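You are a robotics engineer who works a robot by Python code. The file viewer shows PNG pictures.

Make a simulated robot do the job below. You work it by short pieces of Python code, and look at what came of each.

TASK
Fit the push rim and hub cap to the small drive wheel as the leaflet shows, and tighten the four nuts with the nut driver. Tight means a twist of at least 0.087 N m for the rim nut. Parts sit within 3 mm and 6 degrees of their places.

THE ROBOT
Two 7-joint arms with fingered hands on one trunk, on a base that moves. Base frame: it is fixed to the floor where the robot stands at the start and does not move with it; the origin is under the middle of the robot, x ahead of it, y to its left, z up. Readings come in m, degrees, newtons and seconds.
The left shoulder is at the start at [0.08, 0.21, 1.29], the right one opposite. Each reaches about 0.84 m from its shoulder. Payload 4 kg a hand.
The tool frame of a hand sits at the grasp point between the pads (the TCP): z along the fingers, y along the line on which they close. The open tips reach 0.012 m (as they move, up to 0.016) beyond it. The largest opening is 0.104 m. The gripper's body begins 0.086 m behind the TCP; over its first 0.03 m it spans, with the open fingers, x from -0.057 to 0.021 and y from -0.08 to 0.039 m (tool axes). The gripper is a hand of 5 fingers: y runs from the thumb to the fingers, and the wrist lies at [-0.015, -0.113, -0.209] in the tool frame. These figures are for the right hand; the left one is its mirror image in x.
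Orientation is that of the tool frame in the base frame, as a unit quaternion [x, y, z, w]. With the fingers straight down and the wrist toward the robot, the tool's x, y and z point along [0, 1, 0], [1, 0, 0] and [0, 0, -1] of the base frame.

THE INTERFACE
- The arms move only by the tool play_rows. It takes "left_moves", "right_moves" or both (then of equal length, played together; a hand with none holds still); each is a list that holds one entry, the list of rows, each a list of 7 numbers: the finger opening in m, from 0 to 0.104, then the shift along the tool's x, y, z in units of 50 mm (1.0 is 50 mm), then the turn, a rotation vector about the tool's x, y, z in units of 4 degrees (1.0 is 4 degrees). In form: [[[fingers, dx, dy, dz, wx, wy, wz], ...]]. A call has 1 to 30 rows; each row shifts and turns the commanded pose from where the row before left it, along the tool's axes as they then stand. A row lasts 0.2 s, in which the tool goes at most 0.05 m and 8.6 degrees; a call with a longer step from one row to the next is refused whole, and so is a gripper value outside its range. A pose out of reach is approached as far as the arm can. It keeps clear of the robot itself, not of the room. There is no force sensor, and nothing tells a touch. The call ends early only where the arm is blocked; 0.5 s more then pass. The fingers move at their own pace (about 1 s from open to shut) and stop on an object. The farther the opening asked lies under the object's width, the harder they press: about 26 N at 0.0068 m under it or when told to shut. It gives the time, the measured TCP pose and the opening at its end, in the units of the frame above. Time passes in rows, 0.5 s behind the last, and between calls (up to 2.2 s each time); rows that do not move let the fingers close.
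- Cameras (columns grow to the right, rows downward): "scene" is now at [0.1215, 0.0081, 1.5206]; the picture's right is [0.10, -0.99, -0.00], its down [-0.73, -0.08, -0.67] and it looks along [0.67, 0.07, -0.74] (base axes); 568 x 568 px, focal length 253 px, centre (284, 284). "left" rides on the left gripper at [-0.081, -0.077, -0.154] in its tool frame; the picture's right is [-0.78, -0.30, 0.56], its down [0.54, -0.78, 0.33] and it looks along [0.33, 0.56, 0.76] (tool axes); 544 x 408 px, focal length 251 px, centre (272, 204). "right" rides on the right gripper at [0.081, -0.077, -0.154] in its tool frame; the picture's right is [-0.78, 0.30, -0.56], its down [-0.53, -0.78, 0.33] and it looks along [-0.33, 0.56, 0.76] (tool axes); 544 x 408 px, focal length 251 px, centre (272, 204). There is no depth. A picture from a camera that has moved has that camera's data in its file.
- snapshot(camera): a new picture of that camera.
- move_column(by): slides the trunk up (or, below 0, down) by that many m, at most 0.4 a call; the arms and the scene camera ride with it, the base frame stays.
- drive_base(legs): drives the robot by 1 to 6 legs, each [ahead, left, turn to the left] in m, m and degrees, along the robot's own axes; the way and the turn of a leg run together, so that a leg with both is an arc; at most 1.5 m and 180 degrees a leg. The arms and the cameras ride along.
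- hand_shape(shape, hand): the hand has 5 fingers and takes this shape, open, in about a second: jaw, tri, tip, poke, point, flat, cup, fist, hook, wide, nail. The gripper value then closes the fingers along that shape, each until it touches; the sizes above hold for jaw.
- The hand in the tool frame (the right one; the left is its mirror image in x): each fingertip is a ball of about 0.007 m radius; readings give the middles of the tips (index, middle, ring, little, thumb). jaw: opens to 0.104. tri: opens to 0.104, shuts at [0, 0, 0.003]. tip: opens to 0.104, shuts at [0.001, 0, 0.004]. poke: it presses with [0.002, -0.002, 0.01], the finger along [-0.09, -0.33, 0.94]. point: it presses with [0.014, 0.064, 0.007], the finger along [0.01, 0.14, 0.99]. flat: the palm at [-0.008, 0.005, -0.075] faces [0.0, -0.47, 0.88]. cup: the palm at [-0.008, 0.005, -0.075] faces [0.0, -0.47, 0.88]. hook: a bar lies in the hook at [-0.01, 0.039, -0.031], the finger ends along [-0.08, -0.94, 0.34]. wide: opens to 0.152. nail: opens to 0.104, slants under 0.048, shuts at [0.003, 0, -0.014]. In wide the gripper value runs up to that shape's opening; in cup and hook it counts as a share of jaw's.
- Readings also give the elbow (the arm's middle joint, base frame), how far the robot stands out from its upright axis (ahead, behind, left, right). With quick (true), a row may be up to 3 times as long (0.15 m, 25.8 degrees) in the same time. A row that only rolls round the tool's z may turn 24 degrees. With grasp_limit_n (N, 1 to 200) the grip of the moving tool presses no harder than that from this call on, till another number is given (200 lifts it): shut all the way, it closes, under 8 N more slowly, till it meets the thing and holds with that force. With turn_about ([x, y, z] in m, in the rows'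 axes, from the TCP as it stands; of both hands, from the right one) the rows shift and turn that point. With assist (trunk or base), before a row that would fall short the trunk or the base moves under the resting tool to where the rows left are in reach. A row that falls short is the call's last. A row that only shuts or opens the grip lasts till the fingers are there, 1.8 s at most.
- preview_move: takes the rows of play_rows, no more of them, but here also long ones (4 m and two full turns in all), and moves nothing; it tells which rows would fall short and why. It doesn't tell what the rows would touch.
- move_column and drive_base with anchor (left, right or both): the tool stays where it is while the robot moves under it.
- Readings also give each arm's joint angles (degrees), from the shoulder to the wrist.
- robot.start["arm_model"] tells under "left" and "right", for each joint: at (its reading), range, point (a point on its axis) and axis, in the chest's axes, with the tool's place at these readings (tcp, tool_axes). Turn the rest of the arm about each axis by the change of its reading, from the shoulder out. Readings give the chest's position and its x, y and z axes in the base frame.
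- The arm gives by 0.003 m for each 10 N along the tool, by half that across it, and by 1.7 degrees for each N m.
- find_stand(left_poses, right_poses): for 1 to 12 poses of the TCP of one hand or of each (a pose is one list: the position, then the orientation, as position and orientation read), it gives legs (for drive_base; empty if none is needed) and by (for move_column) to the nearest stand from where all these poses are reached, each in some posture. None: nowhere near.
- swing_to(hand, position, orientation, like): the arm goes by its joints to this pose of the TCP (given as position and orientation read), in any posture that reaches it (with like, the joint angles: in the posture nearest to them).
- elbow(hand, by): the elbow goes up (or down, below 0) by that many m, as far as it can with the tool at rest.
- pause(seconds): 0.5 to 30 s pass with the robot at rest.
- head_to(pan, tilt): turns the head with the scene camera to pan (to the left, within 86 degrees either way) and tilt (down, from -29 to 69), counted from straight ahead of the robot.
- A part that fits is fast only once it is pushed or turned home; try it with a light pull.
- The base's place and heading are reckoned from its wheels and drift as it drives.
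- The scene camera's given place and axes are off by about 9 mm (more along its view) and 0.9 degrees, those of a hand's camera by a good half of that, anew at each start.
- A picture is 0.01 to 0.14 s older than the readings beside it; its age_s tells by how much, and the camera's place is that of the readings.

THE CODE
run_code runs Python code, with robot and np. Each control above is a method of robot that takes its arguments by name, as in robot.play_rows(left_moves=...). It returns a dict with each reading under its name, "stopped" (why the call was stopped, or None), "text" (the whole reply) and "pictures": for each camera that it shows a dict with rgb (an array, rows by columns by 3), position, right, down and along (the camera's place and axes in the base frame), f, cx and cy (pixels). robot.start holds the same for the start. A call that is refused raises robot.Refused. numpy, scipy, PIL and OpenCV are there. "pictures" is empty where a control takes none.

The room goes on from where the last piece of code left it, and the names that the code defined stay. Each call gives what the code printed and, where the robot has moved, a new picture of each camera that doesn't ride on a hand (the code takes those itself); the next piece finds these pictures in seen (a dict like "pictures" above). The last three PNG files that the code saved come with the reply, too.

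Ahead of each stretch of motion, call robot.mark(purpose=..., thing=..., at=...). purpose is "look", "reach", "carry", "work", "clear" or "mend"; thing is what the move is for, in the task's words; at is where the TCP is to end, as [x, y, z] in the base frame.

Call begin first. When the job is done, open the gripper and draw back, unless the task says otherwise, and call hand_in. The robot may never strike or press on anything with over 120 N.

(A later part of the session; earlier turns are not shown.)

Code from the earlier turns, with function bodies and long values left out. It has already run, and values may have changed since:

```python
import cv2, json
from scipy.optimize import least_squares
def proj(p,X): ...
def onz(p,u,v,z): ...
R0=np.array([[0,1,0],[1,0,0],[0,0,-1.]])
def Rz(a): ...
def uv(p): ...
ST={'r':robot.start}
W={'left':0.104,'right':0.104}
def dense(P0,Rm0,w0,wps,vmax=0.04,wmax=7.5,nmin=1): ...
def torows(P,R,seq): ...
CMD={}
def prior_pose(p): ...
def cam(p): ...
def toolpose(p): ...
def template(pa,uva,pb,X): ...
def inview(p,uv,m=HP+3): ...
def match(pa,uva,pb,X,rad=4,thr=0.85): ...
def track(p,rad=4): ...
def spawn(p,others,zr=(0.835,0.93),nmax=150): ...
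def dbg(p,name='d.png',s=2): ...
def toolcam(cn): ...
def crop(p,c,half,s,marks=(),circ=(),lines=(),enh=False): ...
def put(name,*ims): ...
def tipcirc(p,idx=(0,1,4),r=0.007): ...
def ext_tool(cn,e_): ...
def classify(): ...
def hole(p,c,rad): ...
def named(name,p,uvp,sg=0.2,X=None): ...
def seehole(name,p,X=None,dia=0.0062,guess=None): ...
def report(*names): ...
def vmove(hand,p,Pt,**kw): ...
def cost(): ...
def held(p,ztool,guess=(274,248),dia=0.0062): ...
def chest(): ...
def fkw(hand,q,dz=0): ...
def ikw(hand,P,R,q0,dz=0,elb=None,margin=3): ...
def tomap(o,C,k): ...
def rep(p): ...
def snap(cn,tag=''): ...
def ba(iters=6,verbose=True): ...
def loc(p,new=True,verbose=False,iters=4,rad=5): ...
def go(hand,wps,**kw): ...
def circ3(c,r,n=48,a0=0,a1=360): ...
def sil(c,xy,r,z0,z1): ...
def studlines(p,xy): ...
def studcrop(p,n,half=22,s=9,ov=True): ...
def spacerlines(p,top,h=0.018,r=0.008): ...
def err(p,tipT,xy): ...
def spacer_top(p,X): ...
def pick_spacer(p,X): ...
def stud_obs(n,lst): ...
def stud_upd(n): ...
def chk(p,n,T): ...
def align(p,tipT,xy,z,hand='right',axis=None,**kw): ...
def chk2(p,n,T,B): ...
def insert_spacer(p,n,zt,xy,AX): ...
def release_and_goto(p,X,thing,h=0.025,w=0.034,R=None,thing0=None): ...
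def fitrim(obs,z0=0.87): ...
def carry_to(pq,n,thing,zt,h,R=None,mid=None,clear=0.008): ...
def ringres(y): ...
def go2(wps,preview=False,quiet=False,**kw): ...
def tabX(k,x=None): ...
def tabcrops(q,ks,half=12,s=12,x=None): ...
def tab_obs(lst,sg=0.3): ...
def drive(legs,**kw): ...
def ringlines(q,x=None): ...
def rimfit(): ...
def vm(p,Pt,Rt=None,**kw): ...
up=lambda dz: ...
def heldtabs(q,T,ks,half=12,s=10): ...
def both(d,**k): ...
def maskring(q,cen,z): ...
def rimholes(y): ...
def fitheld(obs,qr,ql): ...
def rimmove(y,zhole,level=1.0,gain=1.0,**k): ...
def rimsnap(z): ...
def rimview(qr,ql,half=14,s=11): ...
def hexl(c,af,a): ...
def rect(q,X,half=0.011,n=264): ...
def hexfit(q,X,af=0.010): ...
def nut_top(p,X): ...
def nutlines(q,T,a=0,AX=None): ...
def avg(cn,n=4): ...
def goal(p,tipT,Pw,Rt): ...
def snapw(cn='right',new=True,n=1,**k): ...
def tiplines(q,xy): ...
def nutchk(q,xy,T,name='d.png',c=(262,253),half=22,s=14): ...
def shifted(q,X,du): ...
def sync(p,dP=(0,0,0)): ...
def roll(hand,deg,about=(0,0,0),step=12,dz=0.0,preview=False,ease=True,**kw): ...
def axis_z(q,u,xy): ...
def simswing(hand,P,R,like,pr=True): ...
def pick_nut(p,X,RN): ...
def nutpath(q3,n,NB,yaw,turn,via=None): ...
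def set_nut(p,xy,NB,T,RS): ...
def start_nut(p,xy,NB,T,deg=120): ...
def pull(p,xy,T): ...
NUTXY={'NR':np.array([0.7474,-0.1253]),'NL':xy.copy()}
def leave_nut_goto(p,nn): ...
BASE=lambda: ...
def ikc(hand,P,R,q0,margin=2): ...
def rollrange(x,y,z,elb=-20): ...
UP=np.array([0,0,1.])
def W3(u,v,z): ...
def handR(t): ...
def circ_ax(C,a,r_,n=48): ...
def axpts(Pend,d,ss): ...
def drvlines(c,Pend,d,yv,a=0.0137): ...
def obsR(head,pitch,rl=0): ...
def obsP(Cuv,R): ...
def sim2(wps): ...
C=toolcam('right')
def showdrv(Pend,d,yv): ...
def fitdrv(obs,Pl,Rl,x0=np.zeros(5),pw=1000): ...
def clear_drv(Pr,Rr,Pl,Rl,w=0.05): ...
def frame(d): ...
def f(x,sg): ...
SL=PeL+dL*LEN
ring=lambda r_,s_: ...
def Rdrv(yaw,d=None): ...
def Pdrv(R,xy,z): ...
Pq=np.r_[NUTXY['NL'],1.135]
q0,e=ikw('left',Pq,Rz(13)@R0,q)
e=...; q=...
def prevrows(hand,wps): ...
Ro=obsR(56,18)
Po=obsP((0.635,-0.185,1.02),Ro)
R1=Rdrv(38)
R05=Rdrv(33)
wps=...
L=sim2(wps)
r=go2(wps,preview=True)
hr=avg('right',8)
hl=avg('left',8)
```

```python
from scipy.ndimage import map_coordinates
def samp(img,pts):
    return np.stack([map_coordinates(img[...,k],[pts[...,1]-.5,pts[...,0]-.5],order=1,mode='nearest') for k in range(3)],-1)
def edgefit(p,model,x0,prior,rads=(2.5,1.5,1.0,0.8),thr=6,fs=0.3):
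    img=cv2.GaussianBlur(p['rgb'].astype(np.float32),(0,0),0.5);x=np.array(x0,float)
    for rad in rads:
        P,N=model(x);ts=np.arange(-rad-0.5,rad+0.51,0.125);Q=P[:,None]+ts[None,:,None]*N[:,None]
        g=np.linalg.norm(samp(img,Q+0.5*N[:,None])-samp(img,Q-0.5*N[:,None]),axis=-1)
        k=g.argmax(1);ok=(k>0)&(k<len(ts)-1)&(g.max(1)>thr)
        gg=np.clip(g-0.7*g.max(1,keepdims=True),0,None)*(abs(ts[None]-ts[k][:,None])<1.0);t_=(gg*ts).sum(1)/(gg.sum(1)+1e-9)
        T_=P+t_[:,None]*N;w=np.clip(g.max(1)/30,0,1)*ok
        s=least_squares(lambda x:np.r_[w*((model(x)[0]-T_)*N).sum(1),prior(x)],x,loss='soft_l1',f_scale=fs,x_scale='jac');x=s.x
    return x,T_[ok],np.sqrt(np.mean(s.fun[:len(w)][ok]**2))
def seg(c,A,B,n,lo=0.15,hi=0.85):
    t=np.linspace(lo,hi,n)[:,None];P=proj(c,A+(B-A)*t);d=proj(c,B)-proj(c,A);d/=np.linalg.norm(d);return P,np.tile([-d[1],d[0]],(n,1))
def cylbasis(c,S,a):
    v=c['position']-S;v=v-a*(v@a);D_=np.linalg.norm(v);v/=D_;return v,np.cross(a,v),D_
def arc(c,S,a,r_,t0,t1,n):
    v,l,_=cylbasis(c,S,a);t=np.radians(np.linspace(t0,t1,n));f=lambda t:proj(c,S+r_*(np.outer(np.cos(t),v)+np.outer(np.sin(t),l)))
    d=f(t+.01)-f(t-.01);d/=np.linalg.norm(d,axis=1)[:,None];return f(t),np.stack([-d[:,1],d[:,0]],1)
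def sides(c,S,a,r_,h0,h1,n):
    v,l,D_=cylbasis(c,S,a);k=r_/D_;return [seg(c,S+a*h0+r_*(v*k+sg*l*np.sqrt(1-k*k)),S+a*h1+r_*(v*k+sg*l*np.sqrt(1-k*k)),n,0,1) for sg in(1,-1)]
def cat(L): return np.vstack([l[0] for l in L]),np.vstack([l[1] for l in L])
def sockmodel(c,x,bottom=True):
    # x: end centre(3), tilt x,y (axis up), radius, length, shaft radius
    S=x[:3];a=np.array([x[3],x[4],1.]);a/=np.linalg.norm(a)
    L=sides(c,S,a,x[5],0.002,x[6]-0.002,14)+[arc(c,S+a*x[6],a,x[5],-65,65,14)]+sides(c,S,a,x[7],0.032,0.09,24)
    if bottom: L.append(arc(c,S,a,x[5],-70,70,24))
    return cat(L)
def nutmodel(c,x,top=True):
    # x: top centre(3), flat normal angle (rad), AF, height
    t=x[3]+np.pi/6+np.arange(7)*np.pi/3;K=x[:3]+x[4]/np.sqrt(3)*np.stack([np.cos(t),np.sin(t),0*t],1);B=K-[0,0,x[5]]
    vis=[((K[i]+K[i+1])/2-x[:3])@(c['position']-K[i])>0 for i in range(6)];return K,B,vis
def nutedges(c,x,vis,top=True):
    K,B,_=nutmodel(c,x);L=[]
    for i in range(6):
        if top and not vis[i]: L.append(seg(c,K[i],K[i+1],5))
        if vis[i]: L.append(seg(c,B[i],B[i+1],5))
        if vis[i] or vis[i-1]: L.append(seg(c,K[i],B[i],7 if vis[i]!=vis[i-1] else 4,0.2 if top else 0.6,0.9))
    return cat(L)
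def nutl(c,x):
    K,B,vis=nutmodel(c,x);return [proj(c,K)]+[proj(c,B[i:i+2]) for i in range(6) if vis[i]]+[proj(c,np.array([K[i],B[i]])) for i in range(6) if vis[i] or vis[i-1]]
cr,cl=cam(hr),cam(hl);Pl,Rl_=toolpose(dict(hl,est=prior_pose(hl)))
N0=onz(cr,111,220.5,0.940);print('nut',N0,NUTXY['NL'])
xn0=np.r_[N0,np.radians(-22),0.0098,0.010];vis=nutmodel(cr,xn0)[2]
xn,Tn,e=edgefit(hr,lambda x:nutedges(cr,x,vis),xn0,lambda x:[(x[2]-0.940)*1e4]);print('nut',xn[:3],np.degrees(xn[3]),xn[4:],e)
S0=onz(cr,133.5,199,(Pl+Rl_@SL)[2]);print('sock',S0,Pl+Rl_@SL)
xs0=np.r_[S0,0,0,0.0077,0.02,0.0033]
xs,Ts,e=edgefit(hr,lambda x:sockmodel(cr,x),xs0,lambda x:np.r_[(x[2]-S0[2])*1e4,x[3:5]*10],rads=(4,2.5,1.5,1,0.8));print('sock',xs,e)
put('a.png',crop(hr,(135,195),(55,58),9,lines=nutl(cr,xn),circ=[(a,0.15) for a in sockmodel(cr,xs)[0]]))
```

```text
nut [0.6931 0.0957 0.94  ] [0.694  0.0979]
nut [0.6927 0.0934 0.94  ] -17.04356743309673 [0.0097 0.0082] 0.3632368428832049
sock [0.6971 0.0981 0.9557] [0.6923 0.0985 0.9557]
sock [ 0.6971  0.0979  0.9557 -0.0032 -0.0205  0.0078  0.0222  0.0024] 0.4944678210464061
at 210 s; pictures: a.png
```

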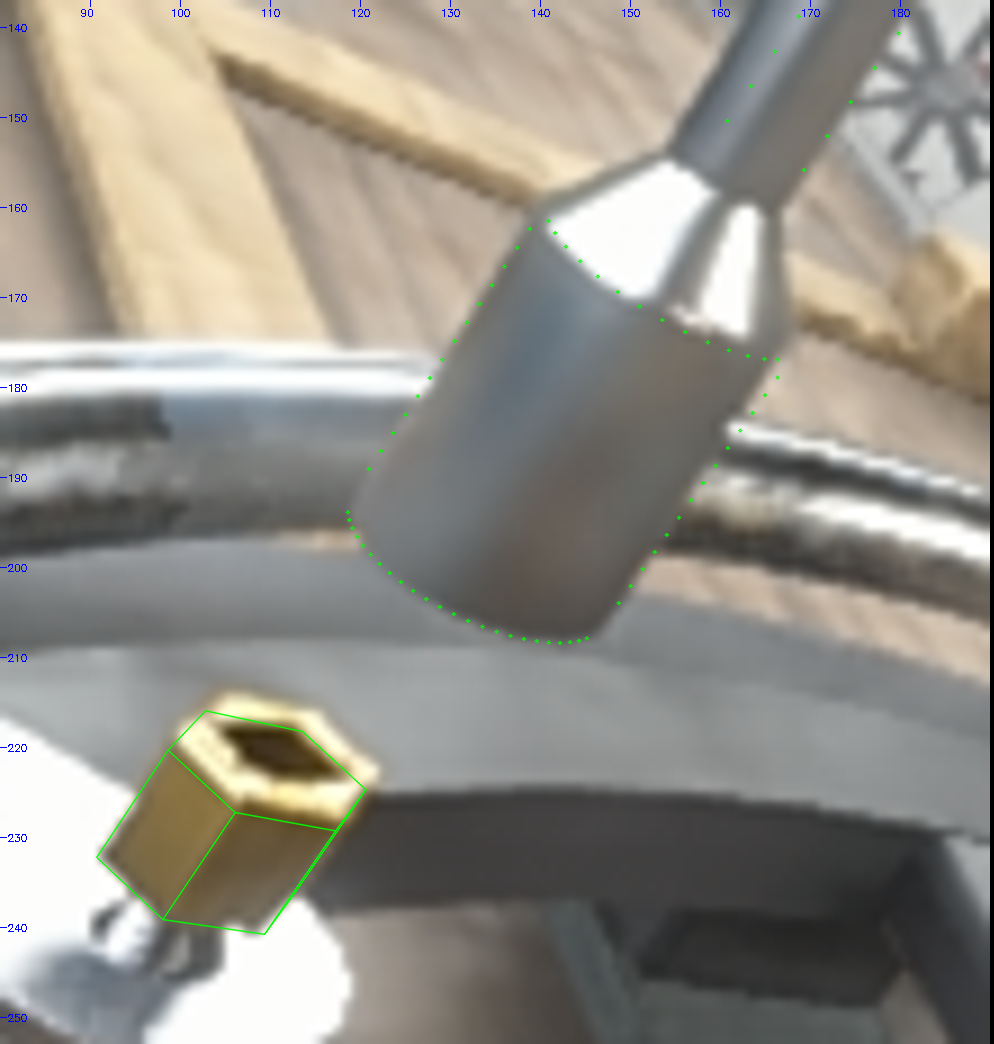

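```python
man=np.array([(99.7,217.8),(105.3,213.7),(115.3,215.8),(122.2,222.5),(118,227.7),(107,225.6)]);manb=np.array([(91.3,232),(98.7,239.5),(108.8,240.8)])
def f(x):
    K,B,vis=nutmodel(cr,x);pk=proj(cr,K[:6]);pb=proj(cr,B[:6])
    return np.r_[np.concatenate([pk[np.linalg.norm(pk-m,axis=1).argmin()]-m for m in man]+[pb[np.linalg.norm(pb-m,axis=1).argmin()]-m for m in manb]),(x[2]-0.94)*1e4]
xn=least_squares(f,xn0,x_scale=[1e-3,1e-3,1e-3,.1,1e-3,1e-3]).x;print(xn,np.degrees(xn[3]))
vis=nutmodel(cr,xn)[2]
xn,Tn,e=edgefit(hr,lambda x:nutedges(cr,x,vis),xn,lambda x:[(x[2]-0.940)*1e4],rads=(0.7,0.6));print('nut',xn[:3],np.degrees(xn[3]),xn[4:],e)
xs0=xs.copy();xs0[3:5]=[-0.02,-0.01];xs0[7]=0.0035
put('b.png',crop(hr,(215,80),(60,80),6,circ=[(a,0.2) for a in sockmodel(cr,xs0)[0]]))
xs,Ts,e=edgefit(hr,lambda x:sockmodel(cr,x),xs0,lambda x:np.r_[(x[2]-S0[2])*1e4,x[3:5]*10,(x[7]-0.0035)*1e4],rads=(1.2,1,0.8));print('sock',np.round(xs,5),e)
put('a.png',crop(hr,(135,195),(55,58),9,lines=nutl(cr,xn),circ=[(a,0.15) for a in sockmodel(cr,xs)[0]]))
def ringl(c,S,r_): return proj(c,circ3(S,r_,40))
put('c.png',crop(hl,(338,284),(22,20),20,lines=nutl(cl,xn)+[ringl(cl,xs[:3],xs[5]),ringl(cl,xs[:3]+[0,0,0.022],xs[5]),ringl(cl,np.r_[xn[:2],0.9237],0.0125)]))
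```

```text
[ 0.6934  0.0958  0.94   -0.3272  0.0098  0.0099] -18.74970798140176
nut [0.6934 0.096  0.94  ] -18.375114297228805 [0.0097 0.0101] 0.2994919435106234
sock [ 0.6974  0.098   0.9557 -0.038  -0.0424  0.0077  0.0228  0.0036] 0.40851865948811705
at 210 s; pictures: b.png, a.png, c.png
```

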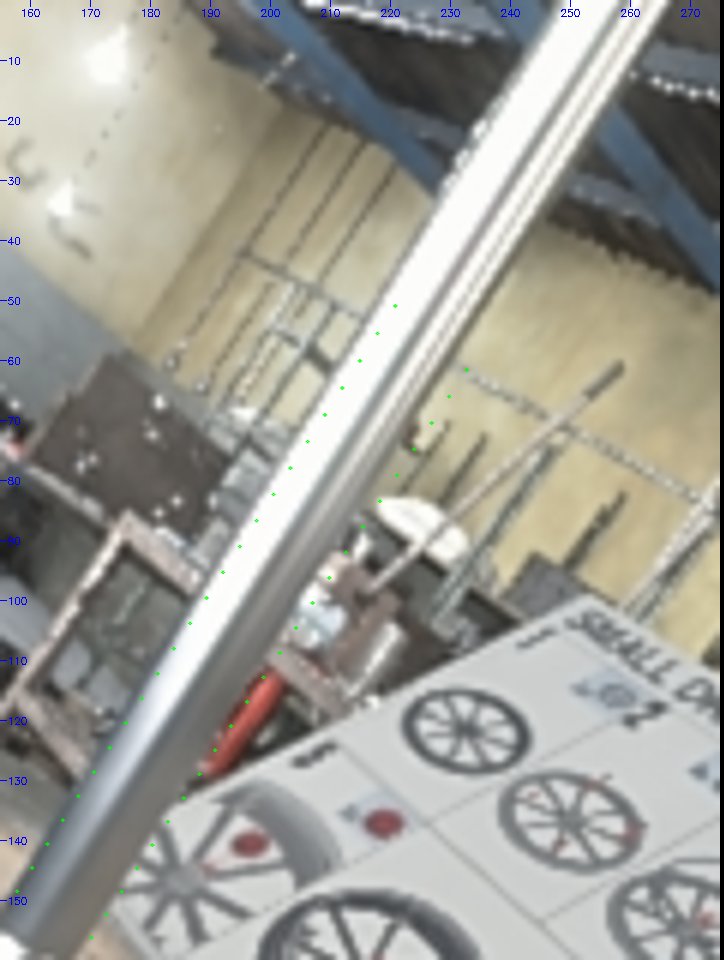

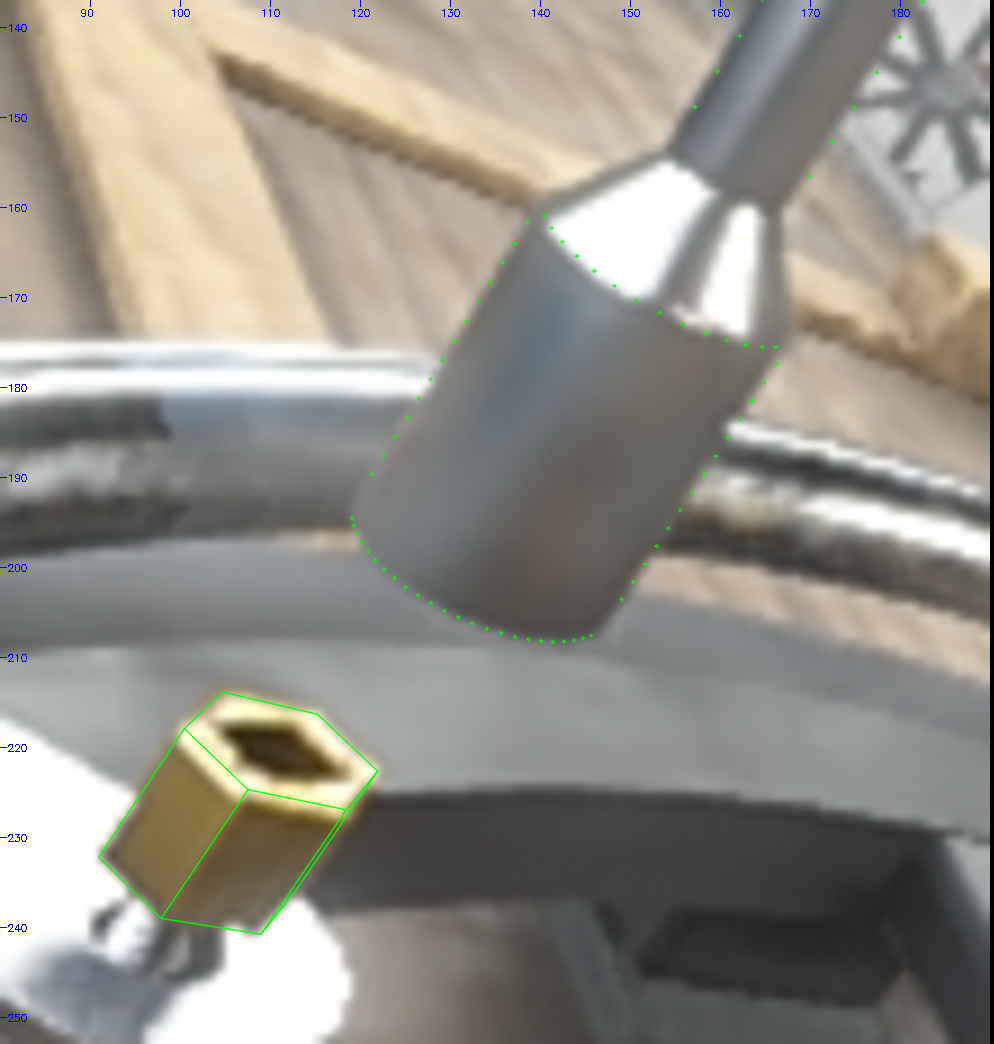

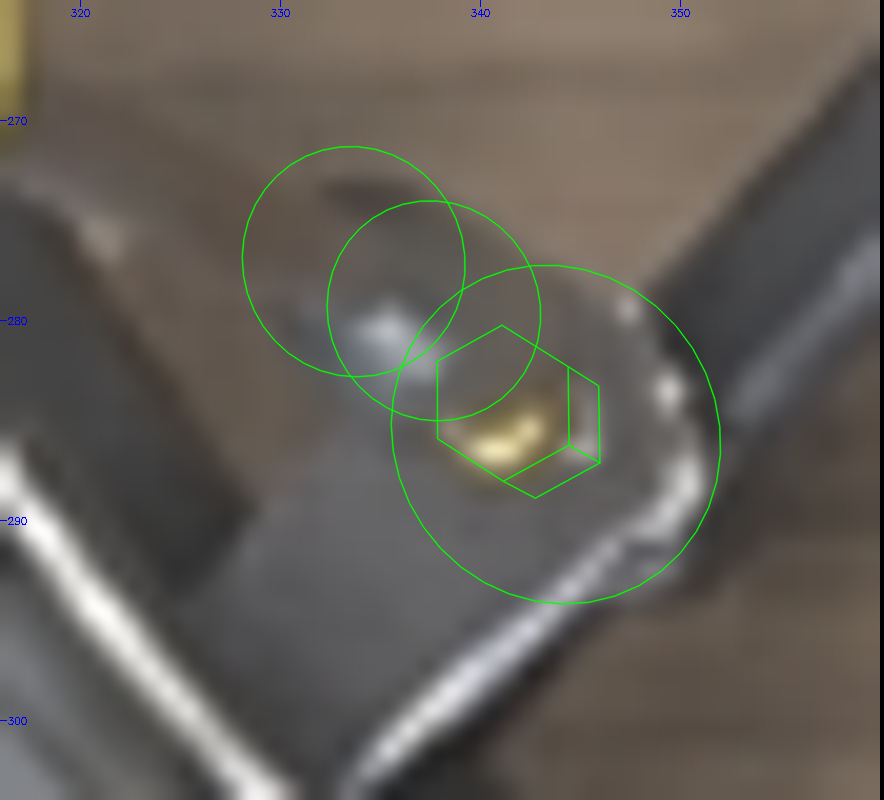

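```python
def along(c,X,dl): d=X-c['position'];return X+d/np.linalg.norm(d)*dl
au=np.array([xs[3],xs[4],1]);au/=np.linalg.norm(au)
s=least_squares(lambda d:np.r_[proj(cl,along(cr,xs[:3],d[0]))-(339.2,281.3),proj(cl,along(cr,xs[:3]+au*0.0225,d[0]))-(335.2,279.0)],[0.0],x_scale=1e-3);print(s.x,s.fun)
Ss=along(cr,xs[:3],s.x[0])
s=least_squares(lambda d:proj(cl,along(cr,xn[:3],d[0]))-(340.7,284.0),[0.0],x_scale=1e-3);print(s.x,s.fun)
Nn=along(cr,xn[:3],s.x[0]);print(Ss,Nn,Ss-Nn,'socket in left tool',Rl_.T@(Ss-Pl),SL)
G=Pl+Rl_@[0.001,0,0.004];print('axis from grip',(G-Ss)/np.linalg.norm(G-Ss))
put('c.png',crop(hl,(338,284),(22,20),20,lines=nutl(cl,np.r_[Nn,xn[3:]])+[ringl(cl,Ss,0.0075),ringl(cl,Ss+au*0.022,0.0075)],enh=0.7))
```

```text
[-0.0031] [-0.0343 -0.9624  0.6406 -0.2662]
[0.0009] [ 0.0374 -0.0704]
[0.6966 0.0953 0.9571] [0.6936 0.0967 0.9395] [ 0.003  -0.0014  0.0175] socket in left tool [0.0206 0.0004 0.2029] [ 0.0259 -0.0011  0.2035]
axis from grip [-0.0239  0.0111  0.9997]
at 210 s; pictures: c.png
```

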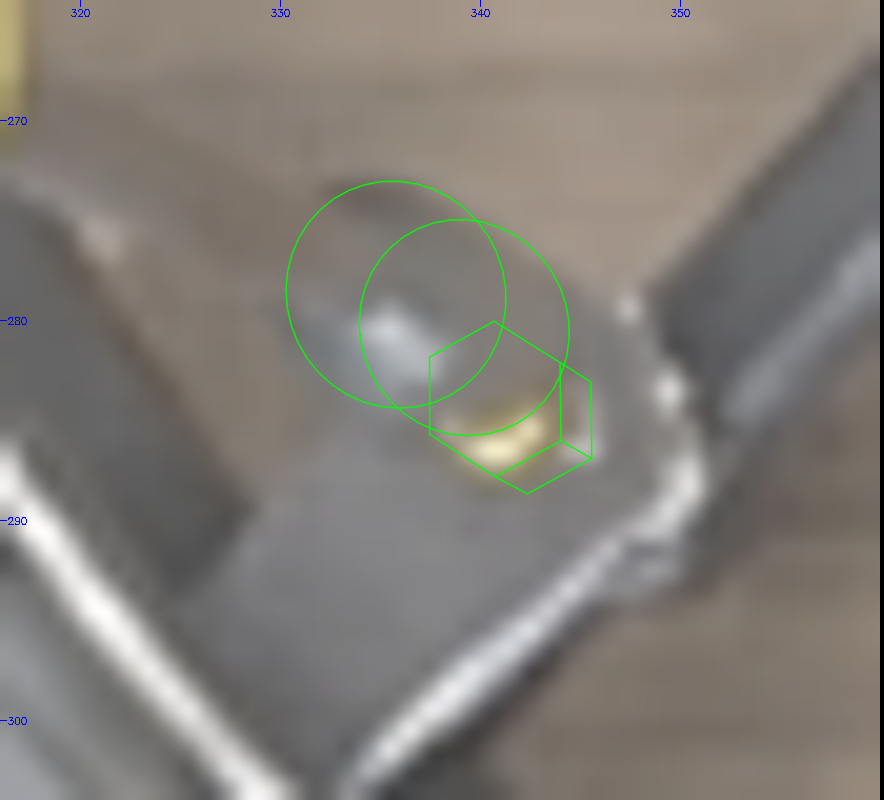

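```python
hl['est']=prior_pose(hl)
SL=Rl_.T@(Ss-Pl);dL=SL-[0.001,0,0.004];dL/=np.linalg.norm(dL)
Rt=Rdrv(40);g=goal(hl,SL,Nn+[0,0,0.003],Rt)
robot.mark(purpose='work',thing='near-left nut, with the nut driver',at=[float(a) for a in g['P']])
go('left',[dict(g,n=4)])
hr=avg('right',6);hl=avg('left',6);cr,cl=cam(hr),cam(hl);Pl,Rl_=toolpose(dict(hl,est=prior_pose(hl)))
xs0=np.r_[Nn+[0,0,0.003],0,0,0.00755,0.0223,0.0035]
put('a.png',crop(hr,(118,210),(40,48),10,lines=nutl(cr,xn),circ=[(a,0.15) for a in sockmodel(cr,xs0)[0]]))
put('c.png',crop(hl,(338,284),(22,20),20,lines=nutl(cl,np.r_[Nn,xn[3:]])+[ringl(cl,xs0[:3],0.0075),ringl(cl,xs0[:3]+UP*0.022,0.0075)],enh=0.7),crop(hl,(338,284),(22,20),20,enh=0.7))
```

```text
left t 210.9 P [0.6938 0.0977 1.1446] rpy [-5.53  0.2  39.89] w 0.0214 q [-4.0, 10.3, -30.5, 117.2, -24.8, -101.6, 53.4]
   read-cmd mm [-2.5  0.8 -1.1] deg [ 0.34 -0.02 -0.36]
at 211 s; pictures: scene, a.png, c.png
```

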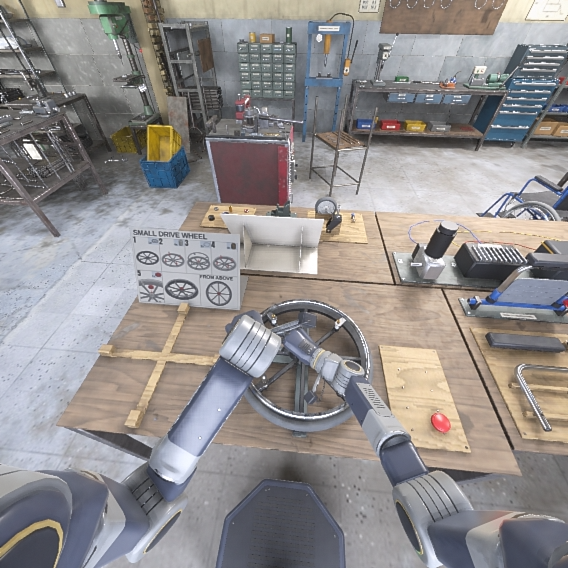

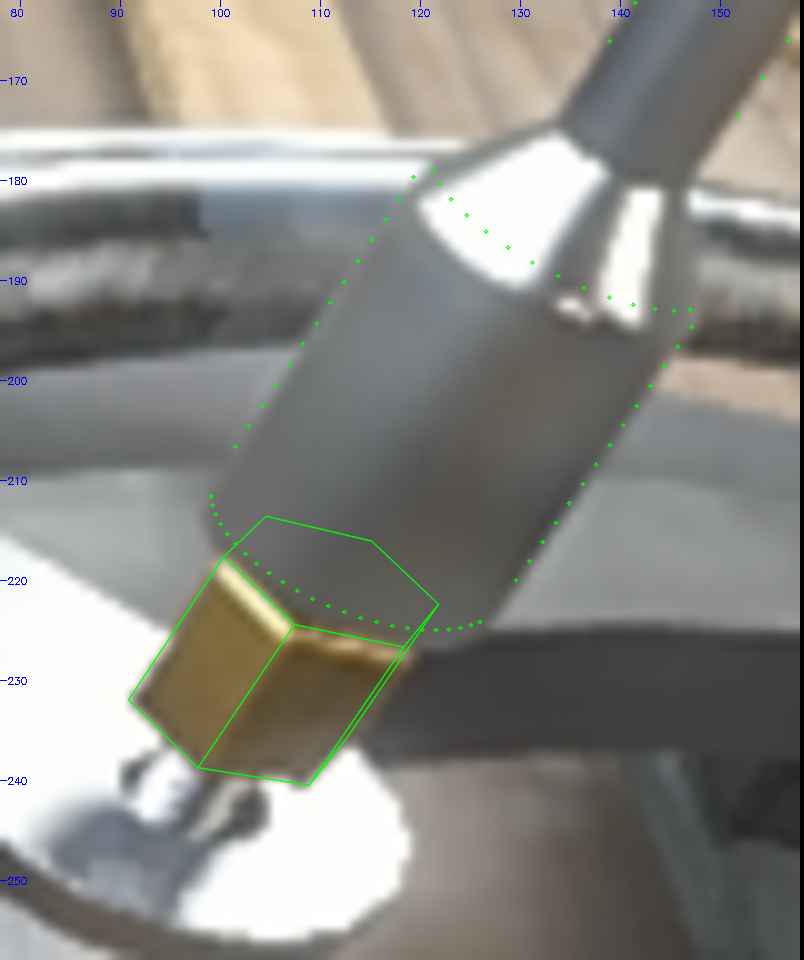

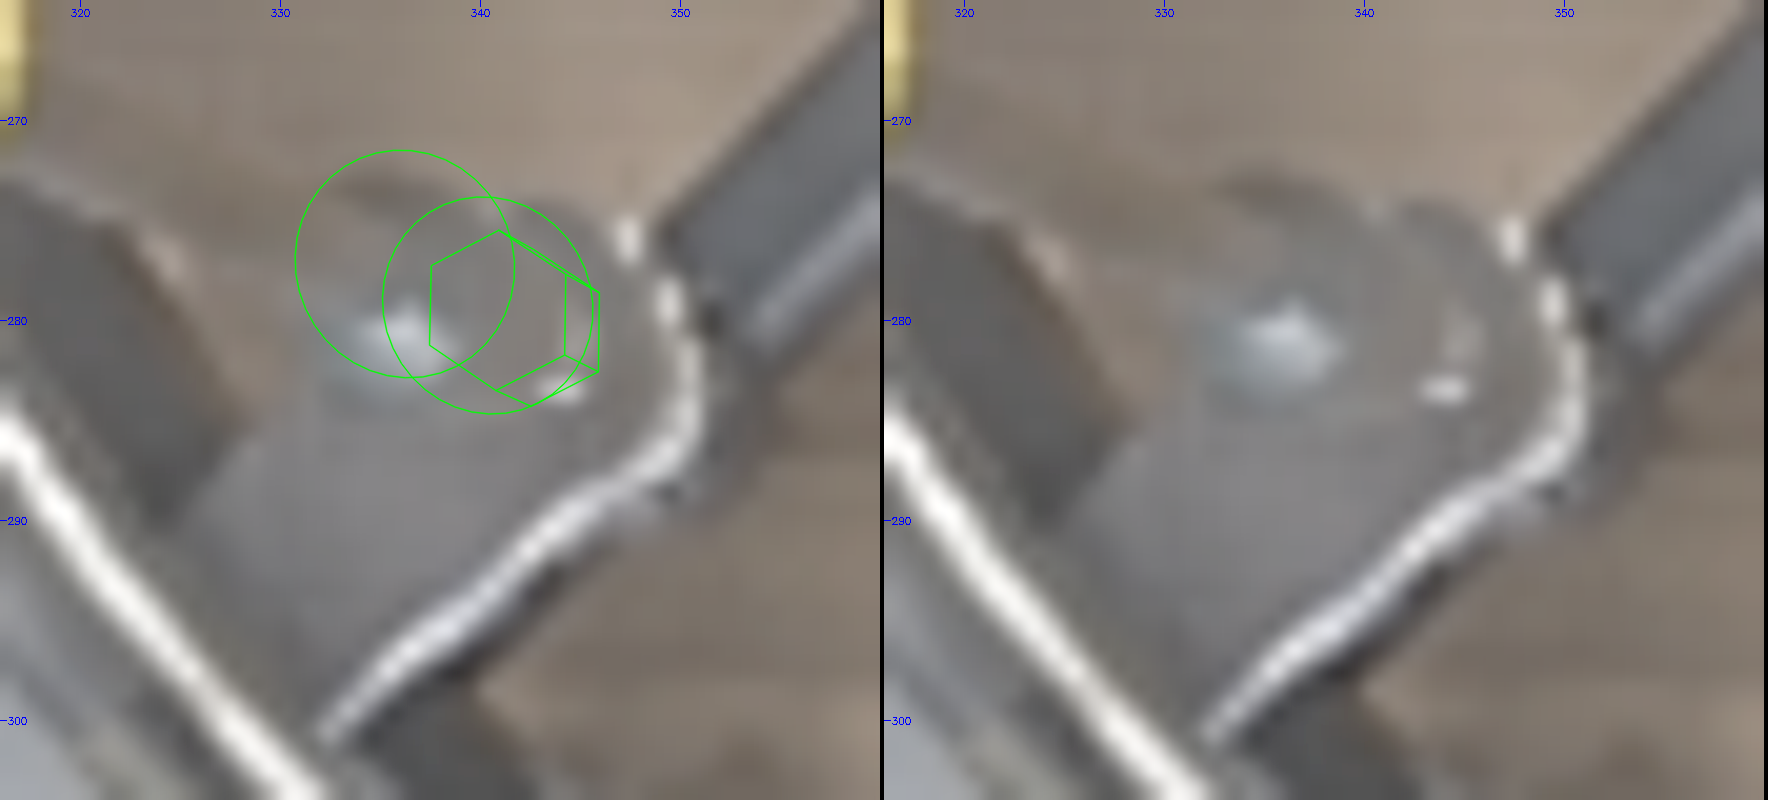

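```python
def sockfit(p,S0,dist=None,bottom=True,rads=(3,2,1.2,0.8),verbose=True):
    """socket fitted with its axis held in the vertical plane through S0 that faces the camera"""
    c=cam(p);v,l,_=cylbasis(c,S0,UP)
    def full(y): return np.r_[S0+l*y[0]+UP*y[1],(l*y[2]+v*y[3])[:2],y[4],y[5],0.0035]
    y,T_,e=edgefit(p,lambda y:sockmodel(c,full(y),bottom),[0,0,0,0,0.00755,0.0223],lambda y:[y[2]*3,y[3]*100,(y[4]-0.00755)*2e3,(y[5]-0.0223)*5e3],rads=rads)
    if verbose: print('socket lateral %.2f mm, z %.4f, tilt %.2f deg, r %.2f, len %.2f, e %.2f'%(y[0]*1e3,S0[2]+y[1],np.degrees(y[2]),y[4]*1e3,y[5]*1e3,e))
    return full(y),y
xs,y=sockfit(hr,Nn+UP*0.002)
go('left',[dict(P=CMD['left'][0]-UP*0.0045,n=4)])
hr=avg('right',4);cr=cam(hr)
xs,y=sockfit(hr,Nn-UP*0.001,rads=(4,2,1.2,0.8))
put('a.png',crop(hr,(115,213),(40,48),10,circ=[(a,0.15) for a in sockmodel(cr,xs)[0]]))
```

```text
socket lateral 0.19 mm, z 0.9411, tilt -0.32 deg, r 7.55, len 22.20, e 0.51
left t 211.9 P [0.6938 0.098  1.1427] rpy [-5.79  0.2  39.73] w 0.0219 q [-4.0, 9.8, -30.5, 117.1, -25.0, -101.0, 53.5]
   read-cmd mm [-2.5  1.1  1.5] deg [ 0.14 -0.19 -0.51]
socket lateral -0.37 mm, z 0.9393, tilt -0.38 deg, r 7.58, len 22.23, e 0.37
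at 212 s; pictures: scene, a.png
```

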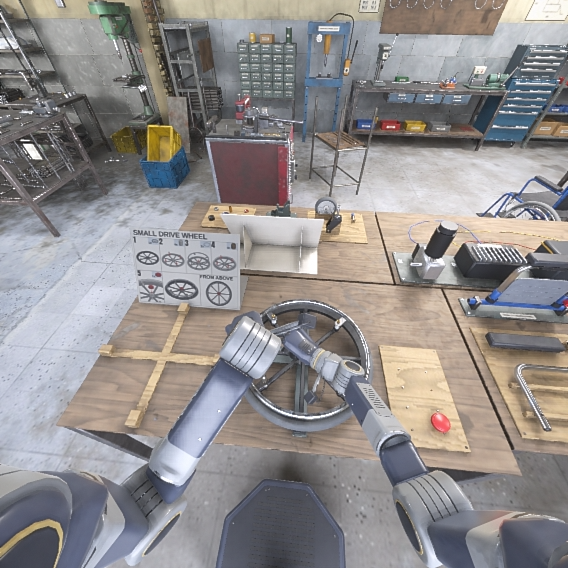

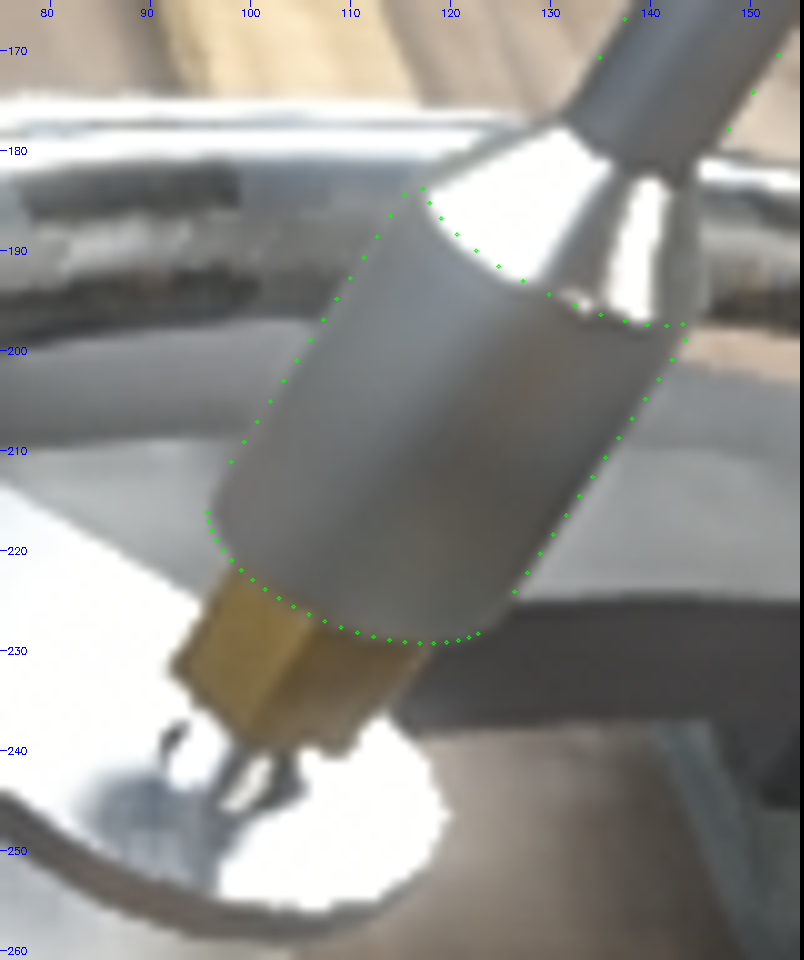

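```python
def nutfit(p,N0,ph,top=False,af=0.00975,rads=(1.5,1,0.7),verbose=True,lo=0.62):
    c=cam(p);v,l,_=cylbasis(c,N0,UP);full=lambda y:np.r_[N0+l*y[0]+UP*y[1],y[2],y[3],0.0101]
    vis=nutmodel(c,full([0,0,ph,af]))[2]
    y,T_,e=edgefit(p,lambda y:nutedges(c,full(y),vis,top),[0,0,ph,af],lambda y:[(y[3]-af)*3e3,(y[2]-ph)*0.5],rads=rads)
    if verbose: print('nut lateral %.2f mm, top z %.4f, phase %.1f, AF %.2f, e %.2f'%(y[0]*1e3,N0[2]+y[1],np.degrees(y[2]),y[3]*1e3,e))
    return full(y),y
hr=avg('right',10);cr=cam(hr)
xs,y=sockfit(hr,Nn,rads=(1.5,1,0.8));xn2,yn=nutfit(hr,Nn,xn[3])
put('a.png',crop(hr,(110,225),(24,24),20,lines=nutl(cr,xn2),circ=[(a,0.1) for a in sockmodel(cr,xs)[0]]),crop(hr,(110,225),(24,24),20))
print(np.degrees(np.arcsin((cr['position']-Nn)[2]/np.linalg.norm(cr['position']-Nn))),cylbasis(cr,Nn,UP))
```

```text
socket lateral -0.37 mm, z 0.9393, tilt -0.37 deg, r 7.58, len 22.23, e 0.37
nut lateral 0.16 mm, top z 0.9395, phase -20.6, AF 9.82, e 0.28
30.44855189992393 (array([-0.2445, -0.9697,  0.    ]), array([ 0.9697, -0.2445,  0.    ]), np.float64(0.14215925606377453))
at 212 s; pictures: a.png
```

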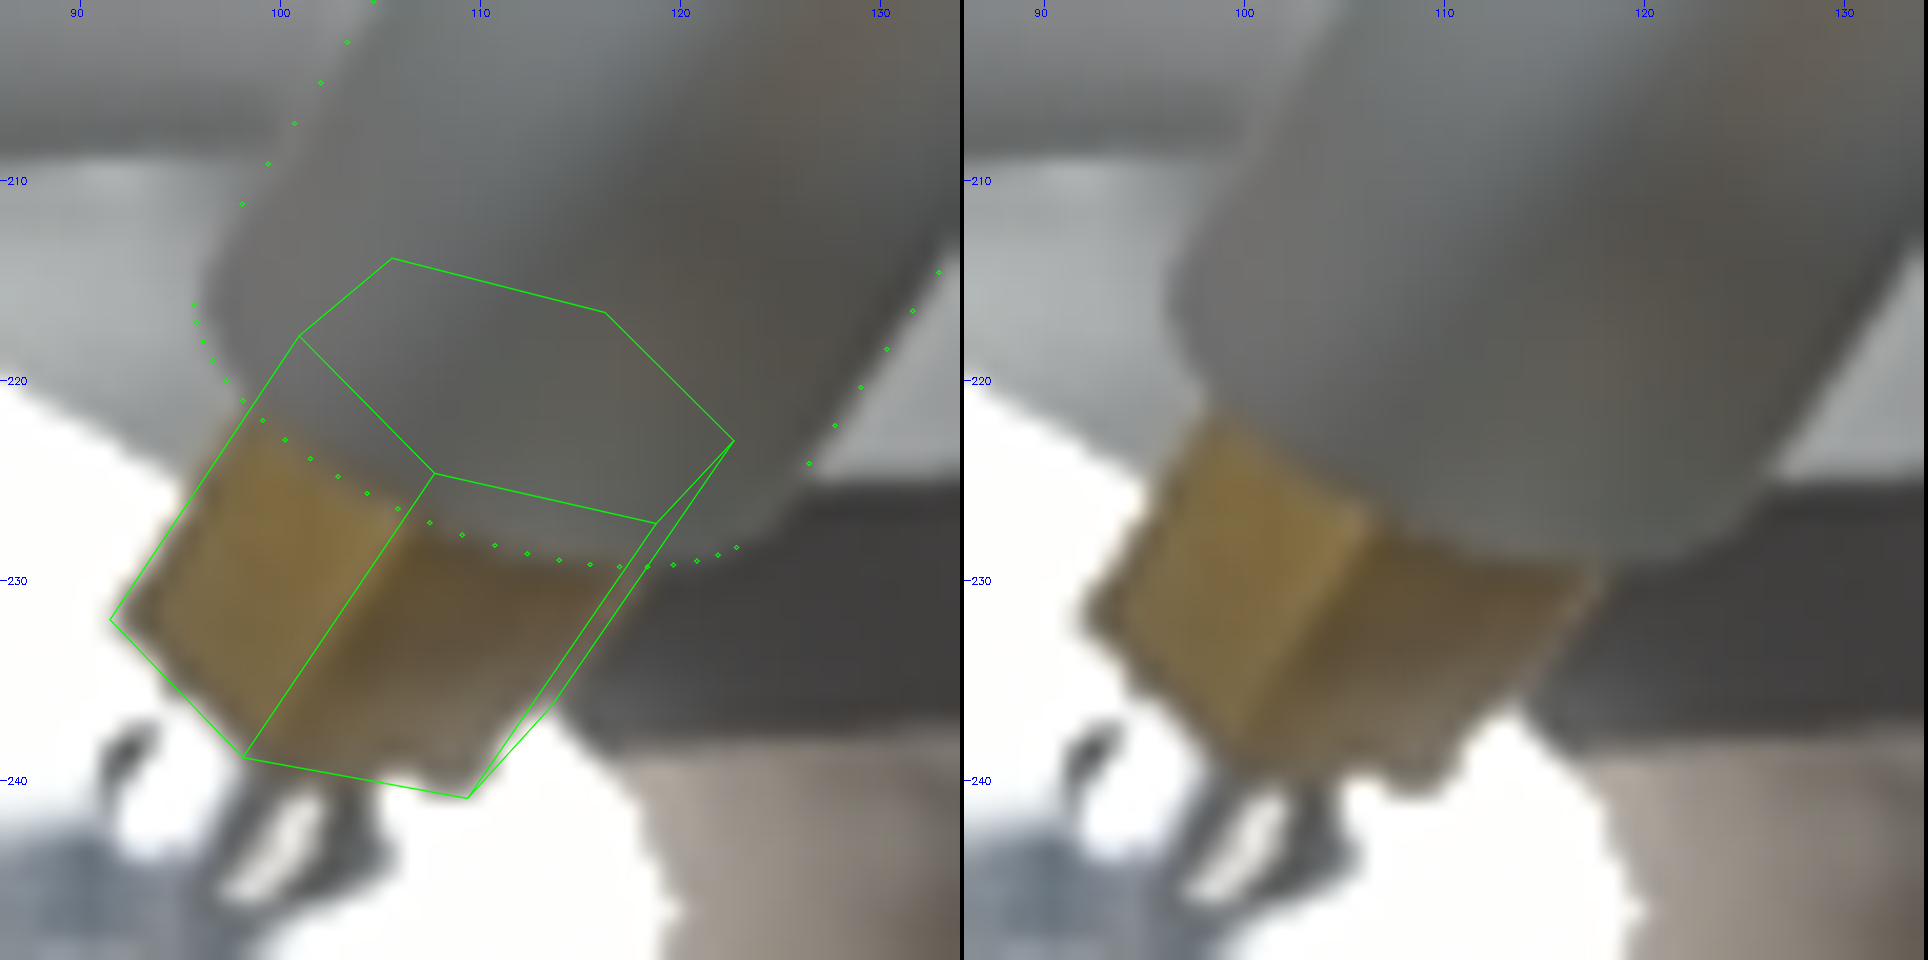

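```python
def look(N0,ph,n=6,dz=0.0,name='a.png',top=False,srads=(3,2,1.2,0.8),half=26,s=18):
    p=avg('right',n);c=cam(p)
    xs,y=sockfit(p,N0+UP*dz,rads=srads);xn_,yn=nutfit(p,N0,ph,top=top)
    put(name,crop(p,proj(c,N0-UP*0.001),(half,half),s,lines=nutl(c,xn_),circ=[(a,0.1) for a in sockmodel(c,xs)[0]]),crop(p,proj(c,N0-UP*0.001),(half,half),s))
    print('  socket-nut: lateral %.2f mm, apparent height %.2f mm'%((y[0]-yn[0])*1e3,(xs[2]-xn_[2])*1e3));return p,xs,xn_
def nudge(dxy,dyaw=0,up=0.0045,down=None,n=4):
    P,R=CMD['left'];R1=Rz(dyaw)@R;S=P+R@SL;P1=S+np.r_[dxy[:2],0]-R1@SL
    return go('left',[dict(P=P+UP*up,n=2),dict(P=P1+UP*up,R=R1,n=1),dict(P=P1+UP*(up-(up if down is None else down)),n=n)])
v_,l_,_=cylbasis(cr,Nn,UP)
nudge(l_*0.00053-v_*0.00035,1.3)
hr,xs,xn2=look(Nn,xn[3],dz=-0.001)
```

```text
left t 213.6 P [0.6961 0.0976 1.1417] rpy [-5.53  0.27 41.37] w 0.0219 q [-4.5, 10.6, -30.5, 116.4, -25.4, -102.1, 55.1]
   read-cmd mm [-0.8  0.5  0.5] deg [ 0.29  0.04 -0.17]
socket lateral 0.51 mm, z 0.9392, tilt -0.26 deg, r 7.56, len 22.26, e 0.38
nut lateral 0.27 mm, top z 0.9394, phase -20.7, AF 9.80, e 0.25
  socket-nut: lateral 0.24 mm, apparent height -0.25 mm
at 214 s; pictures: scene, a.png
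```

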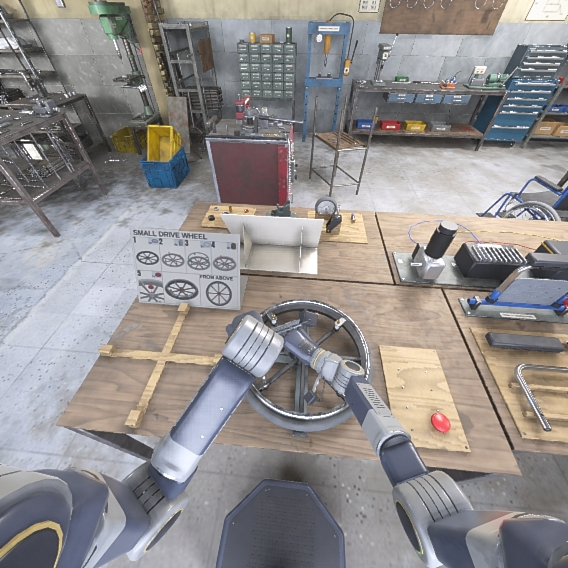

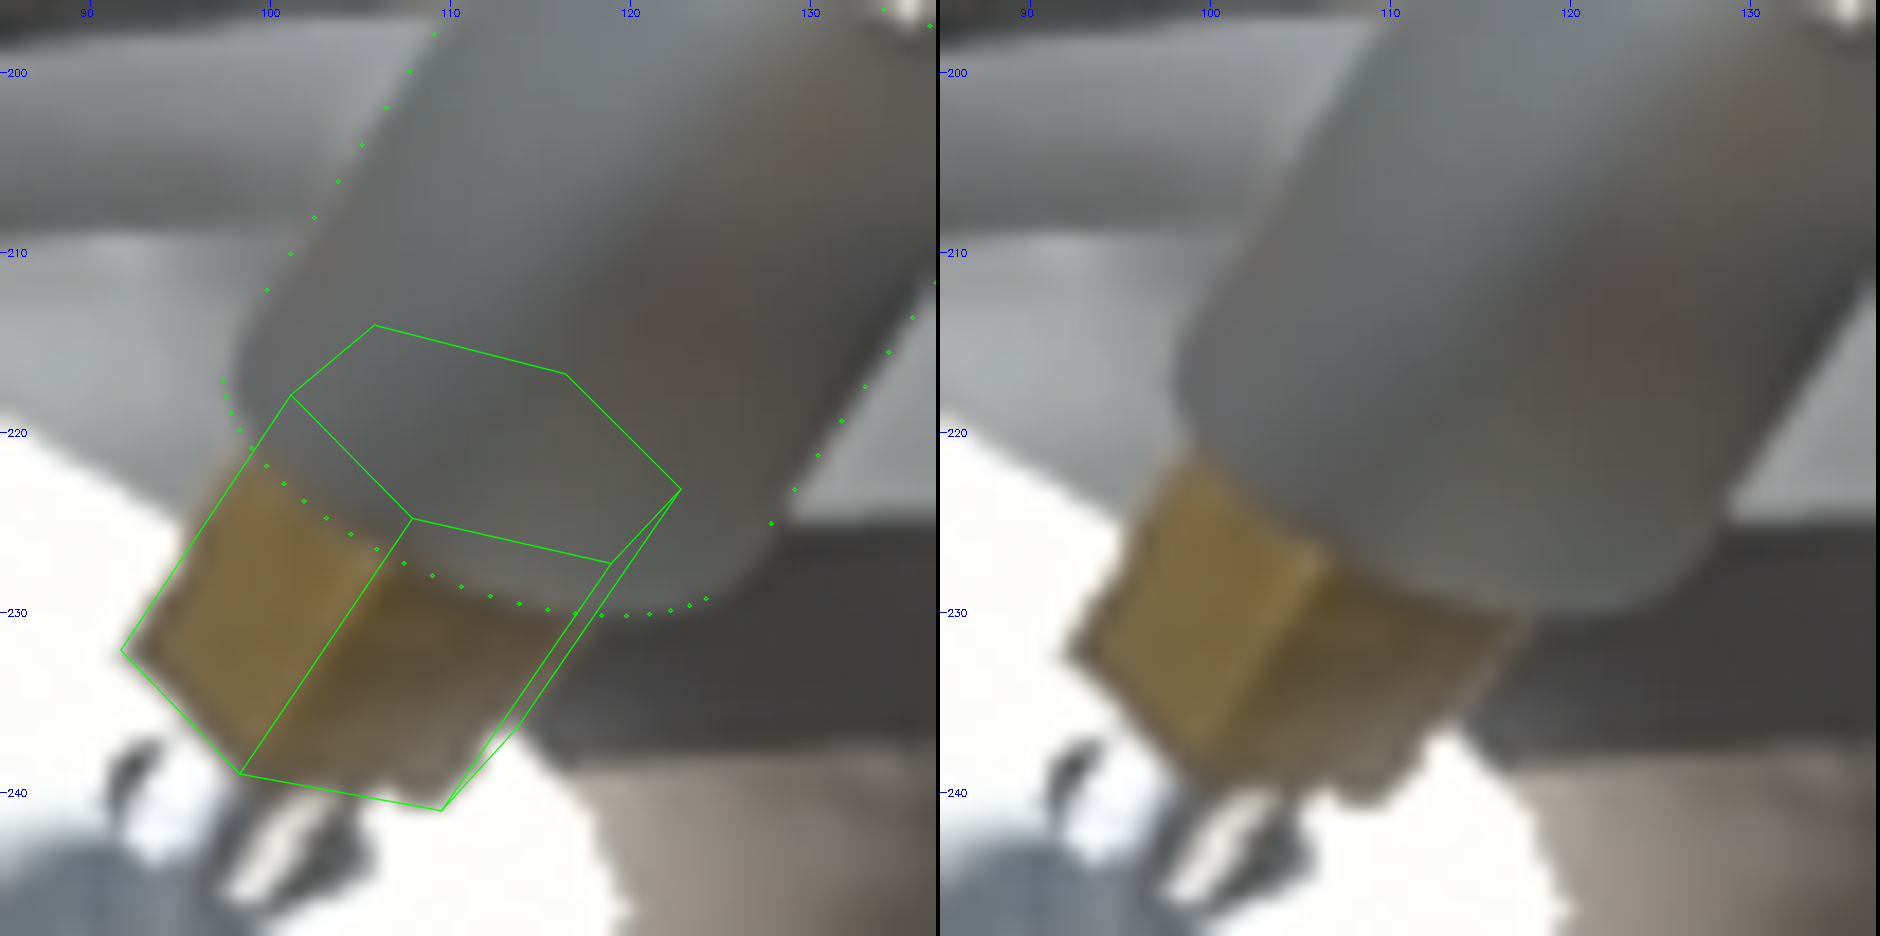

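```python
def turn(deg,dz=0.0,step=8,S=None,R_end=None,**kw):
    P,R=CMD['left'];S=P+R@SL if S is None else S;n=int(np.ceil(abs(deg)/step));wps=[]
    for k in range(1,n+1):
        R1=Rz(-deg*k/n)@R;wps.append(dict(P=S+UP*dz*k/n-R1@SL,R=R1,n=1))
    return go('left',wps,**kw)
turn(25,step=5)
hr,xs,xn2=look(Nn,xn[3]-np.radians(12),dz=-0.001)
```

```text
left t 215.1 P [0.6961 0.0977 1.1416] rpy [-5.68  0.34 16.59] w 0.022 q [3.1, 5.9, -26.3, 120.6, -9.2, -90.6, 26.1]
   read-cmd mm [-1.   1.1  0.4] deg [ 0.12 -0.06  0.04]
socket lateral -0.25 mm, z 0.9391, tilt 0.17 deg, r 7.61, len 22.24, e 0.37
nut lateral 0.11 mm, top z 0.9394, phase -36.6, AF 9.93, e 0.26
  socket-nut: lateral -0.37 mm, apparent height -0.32 mm
at 215 s; pictures: scene, a.png
```

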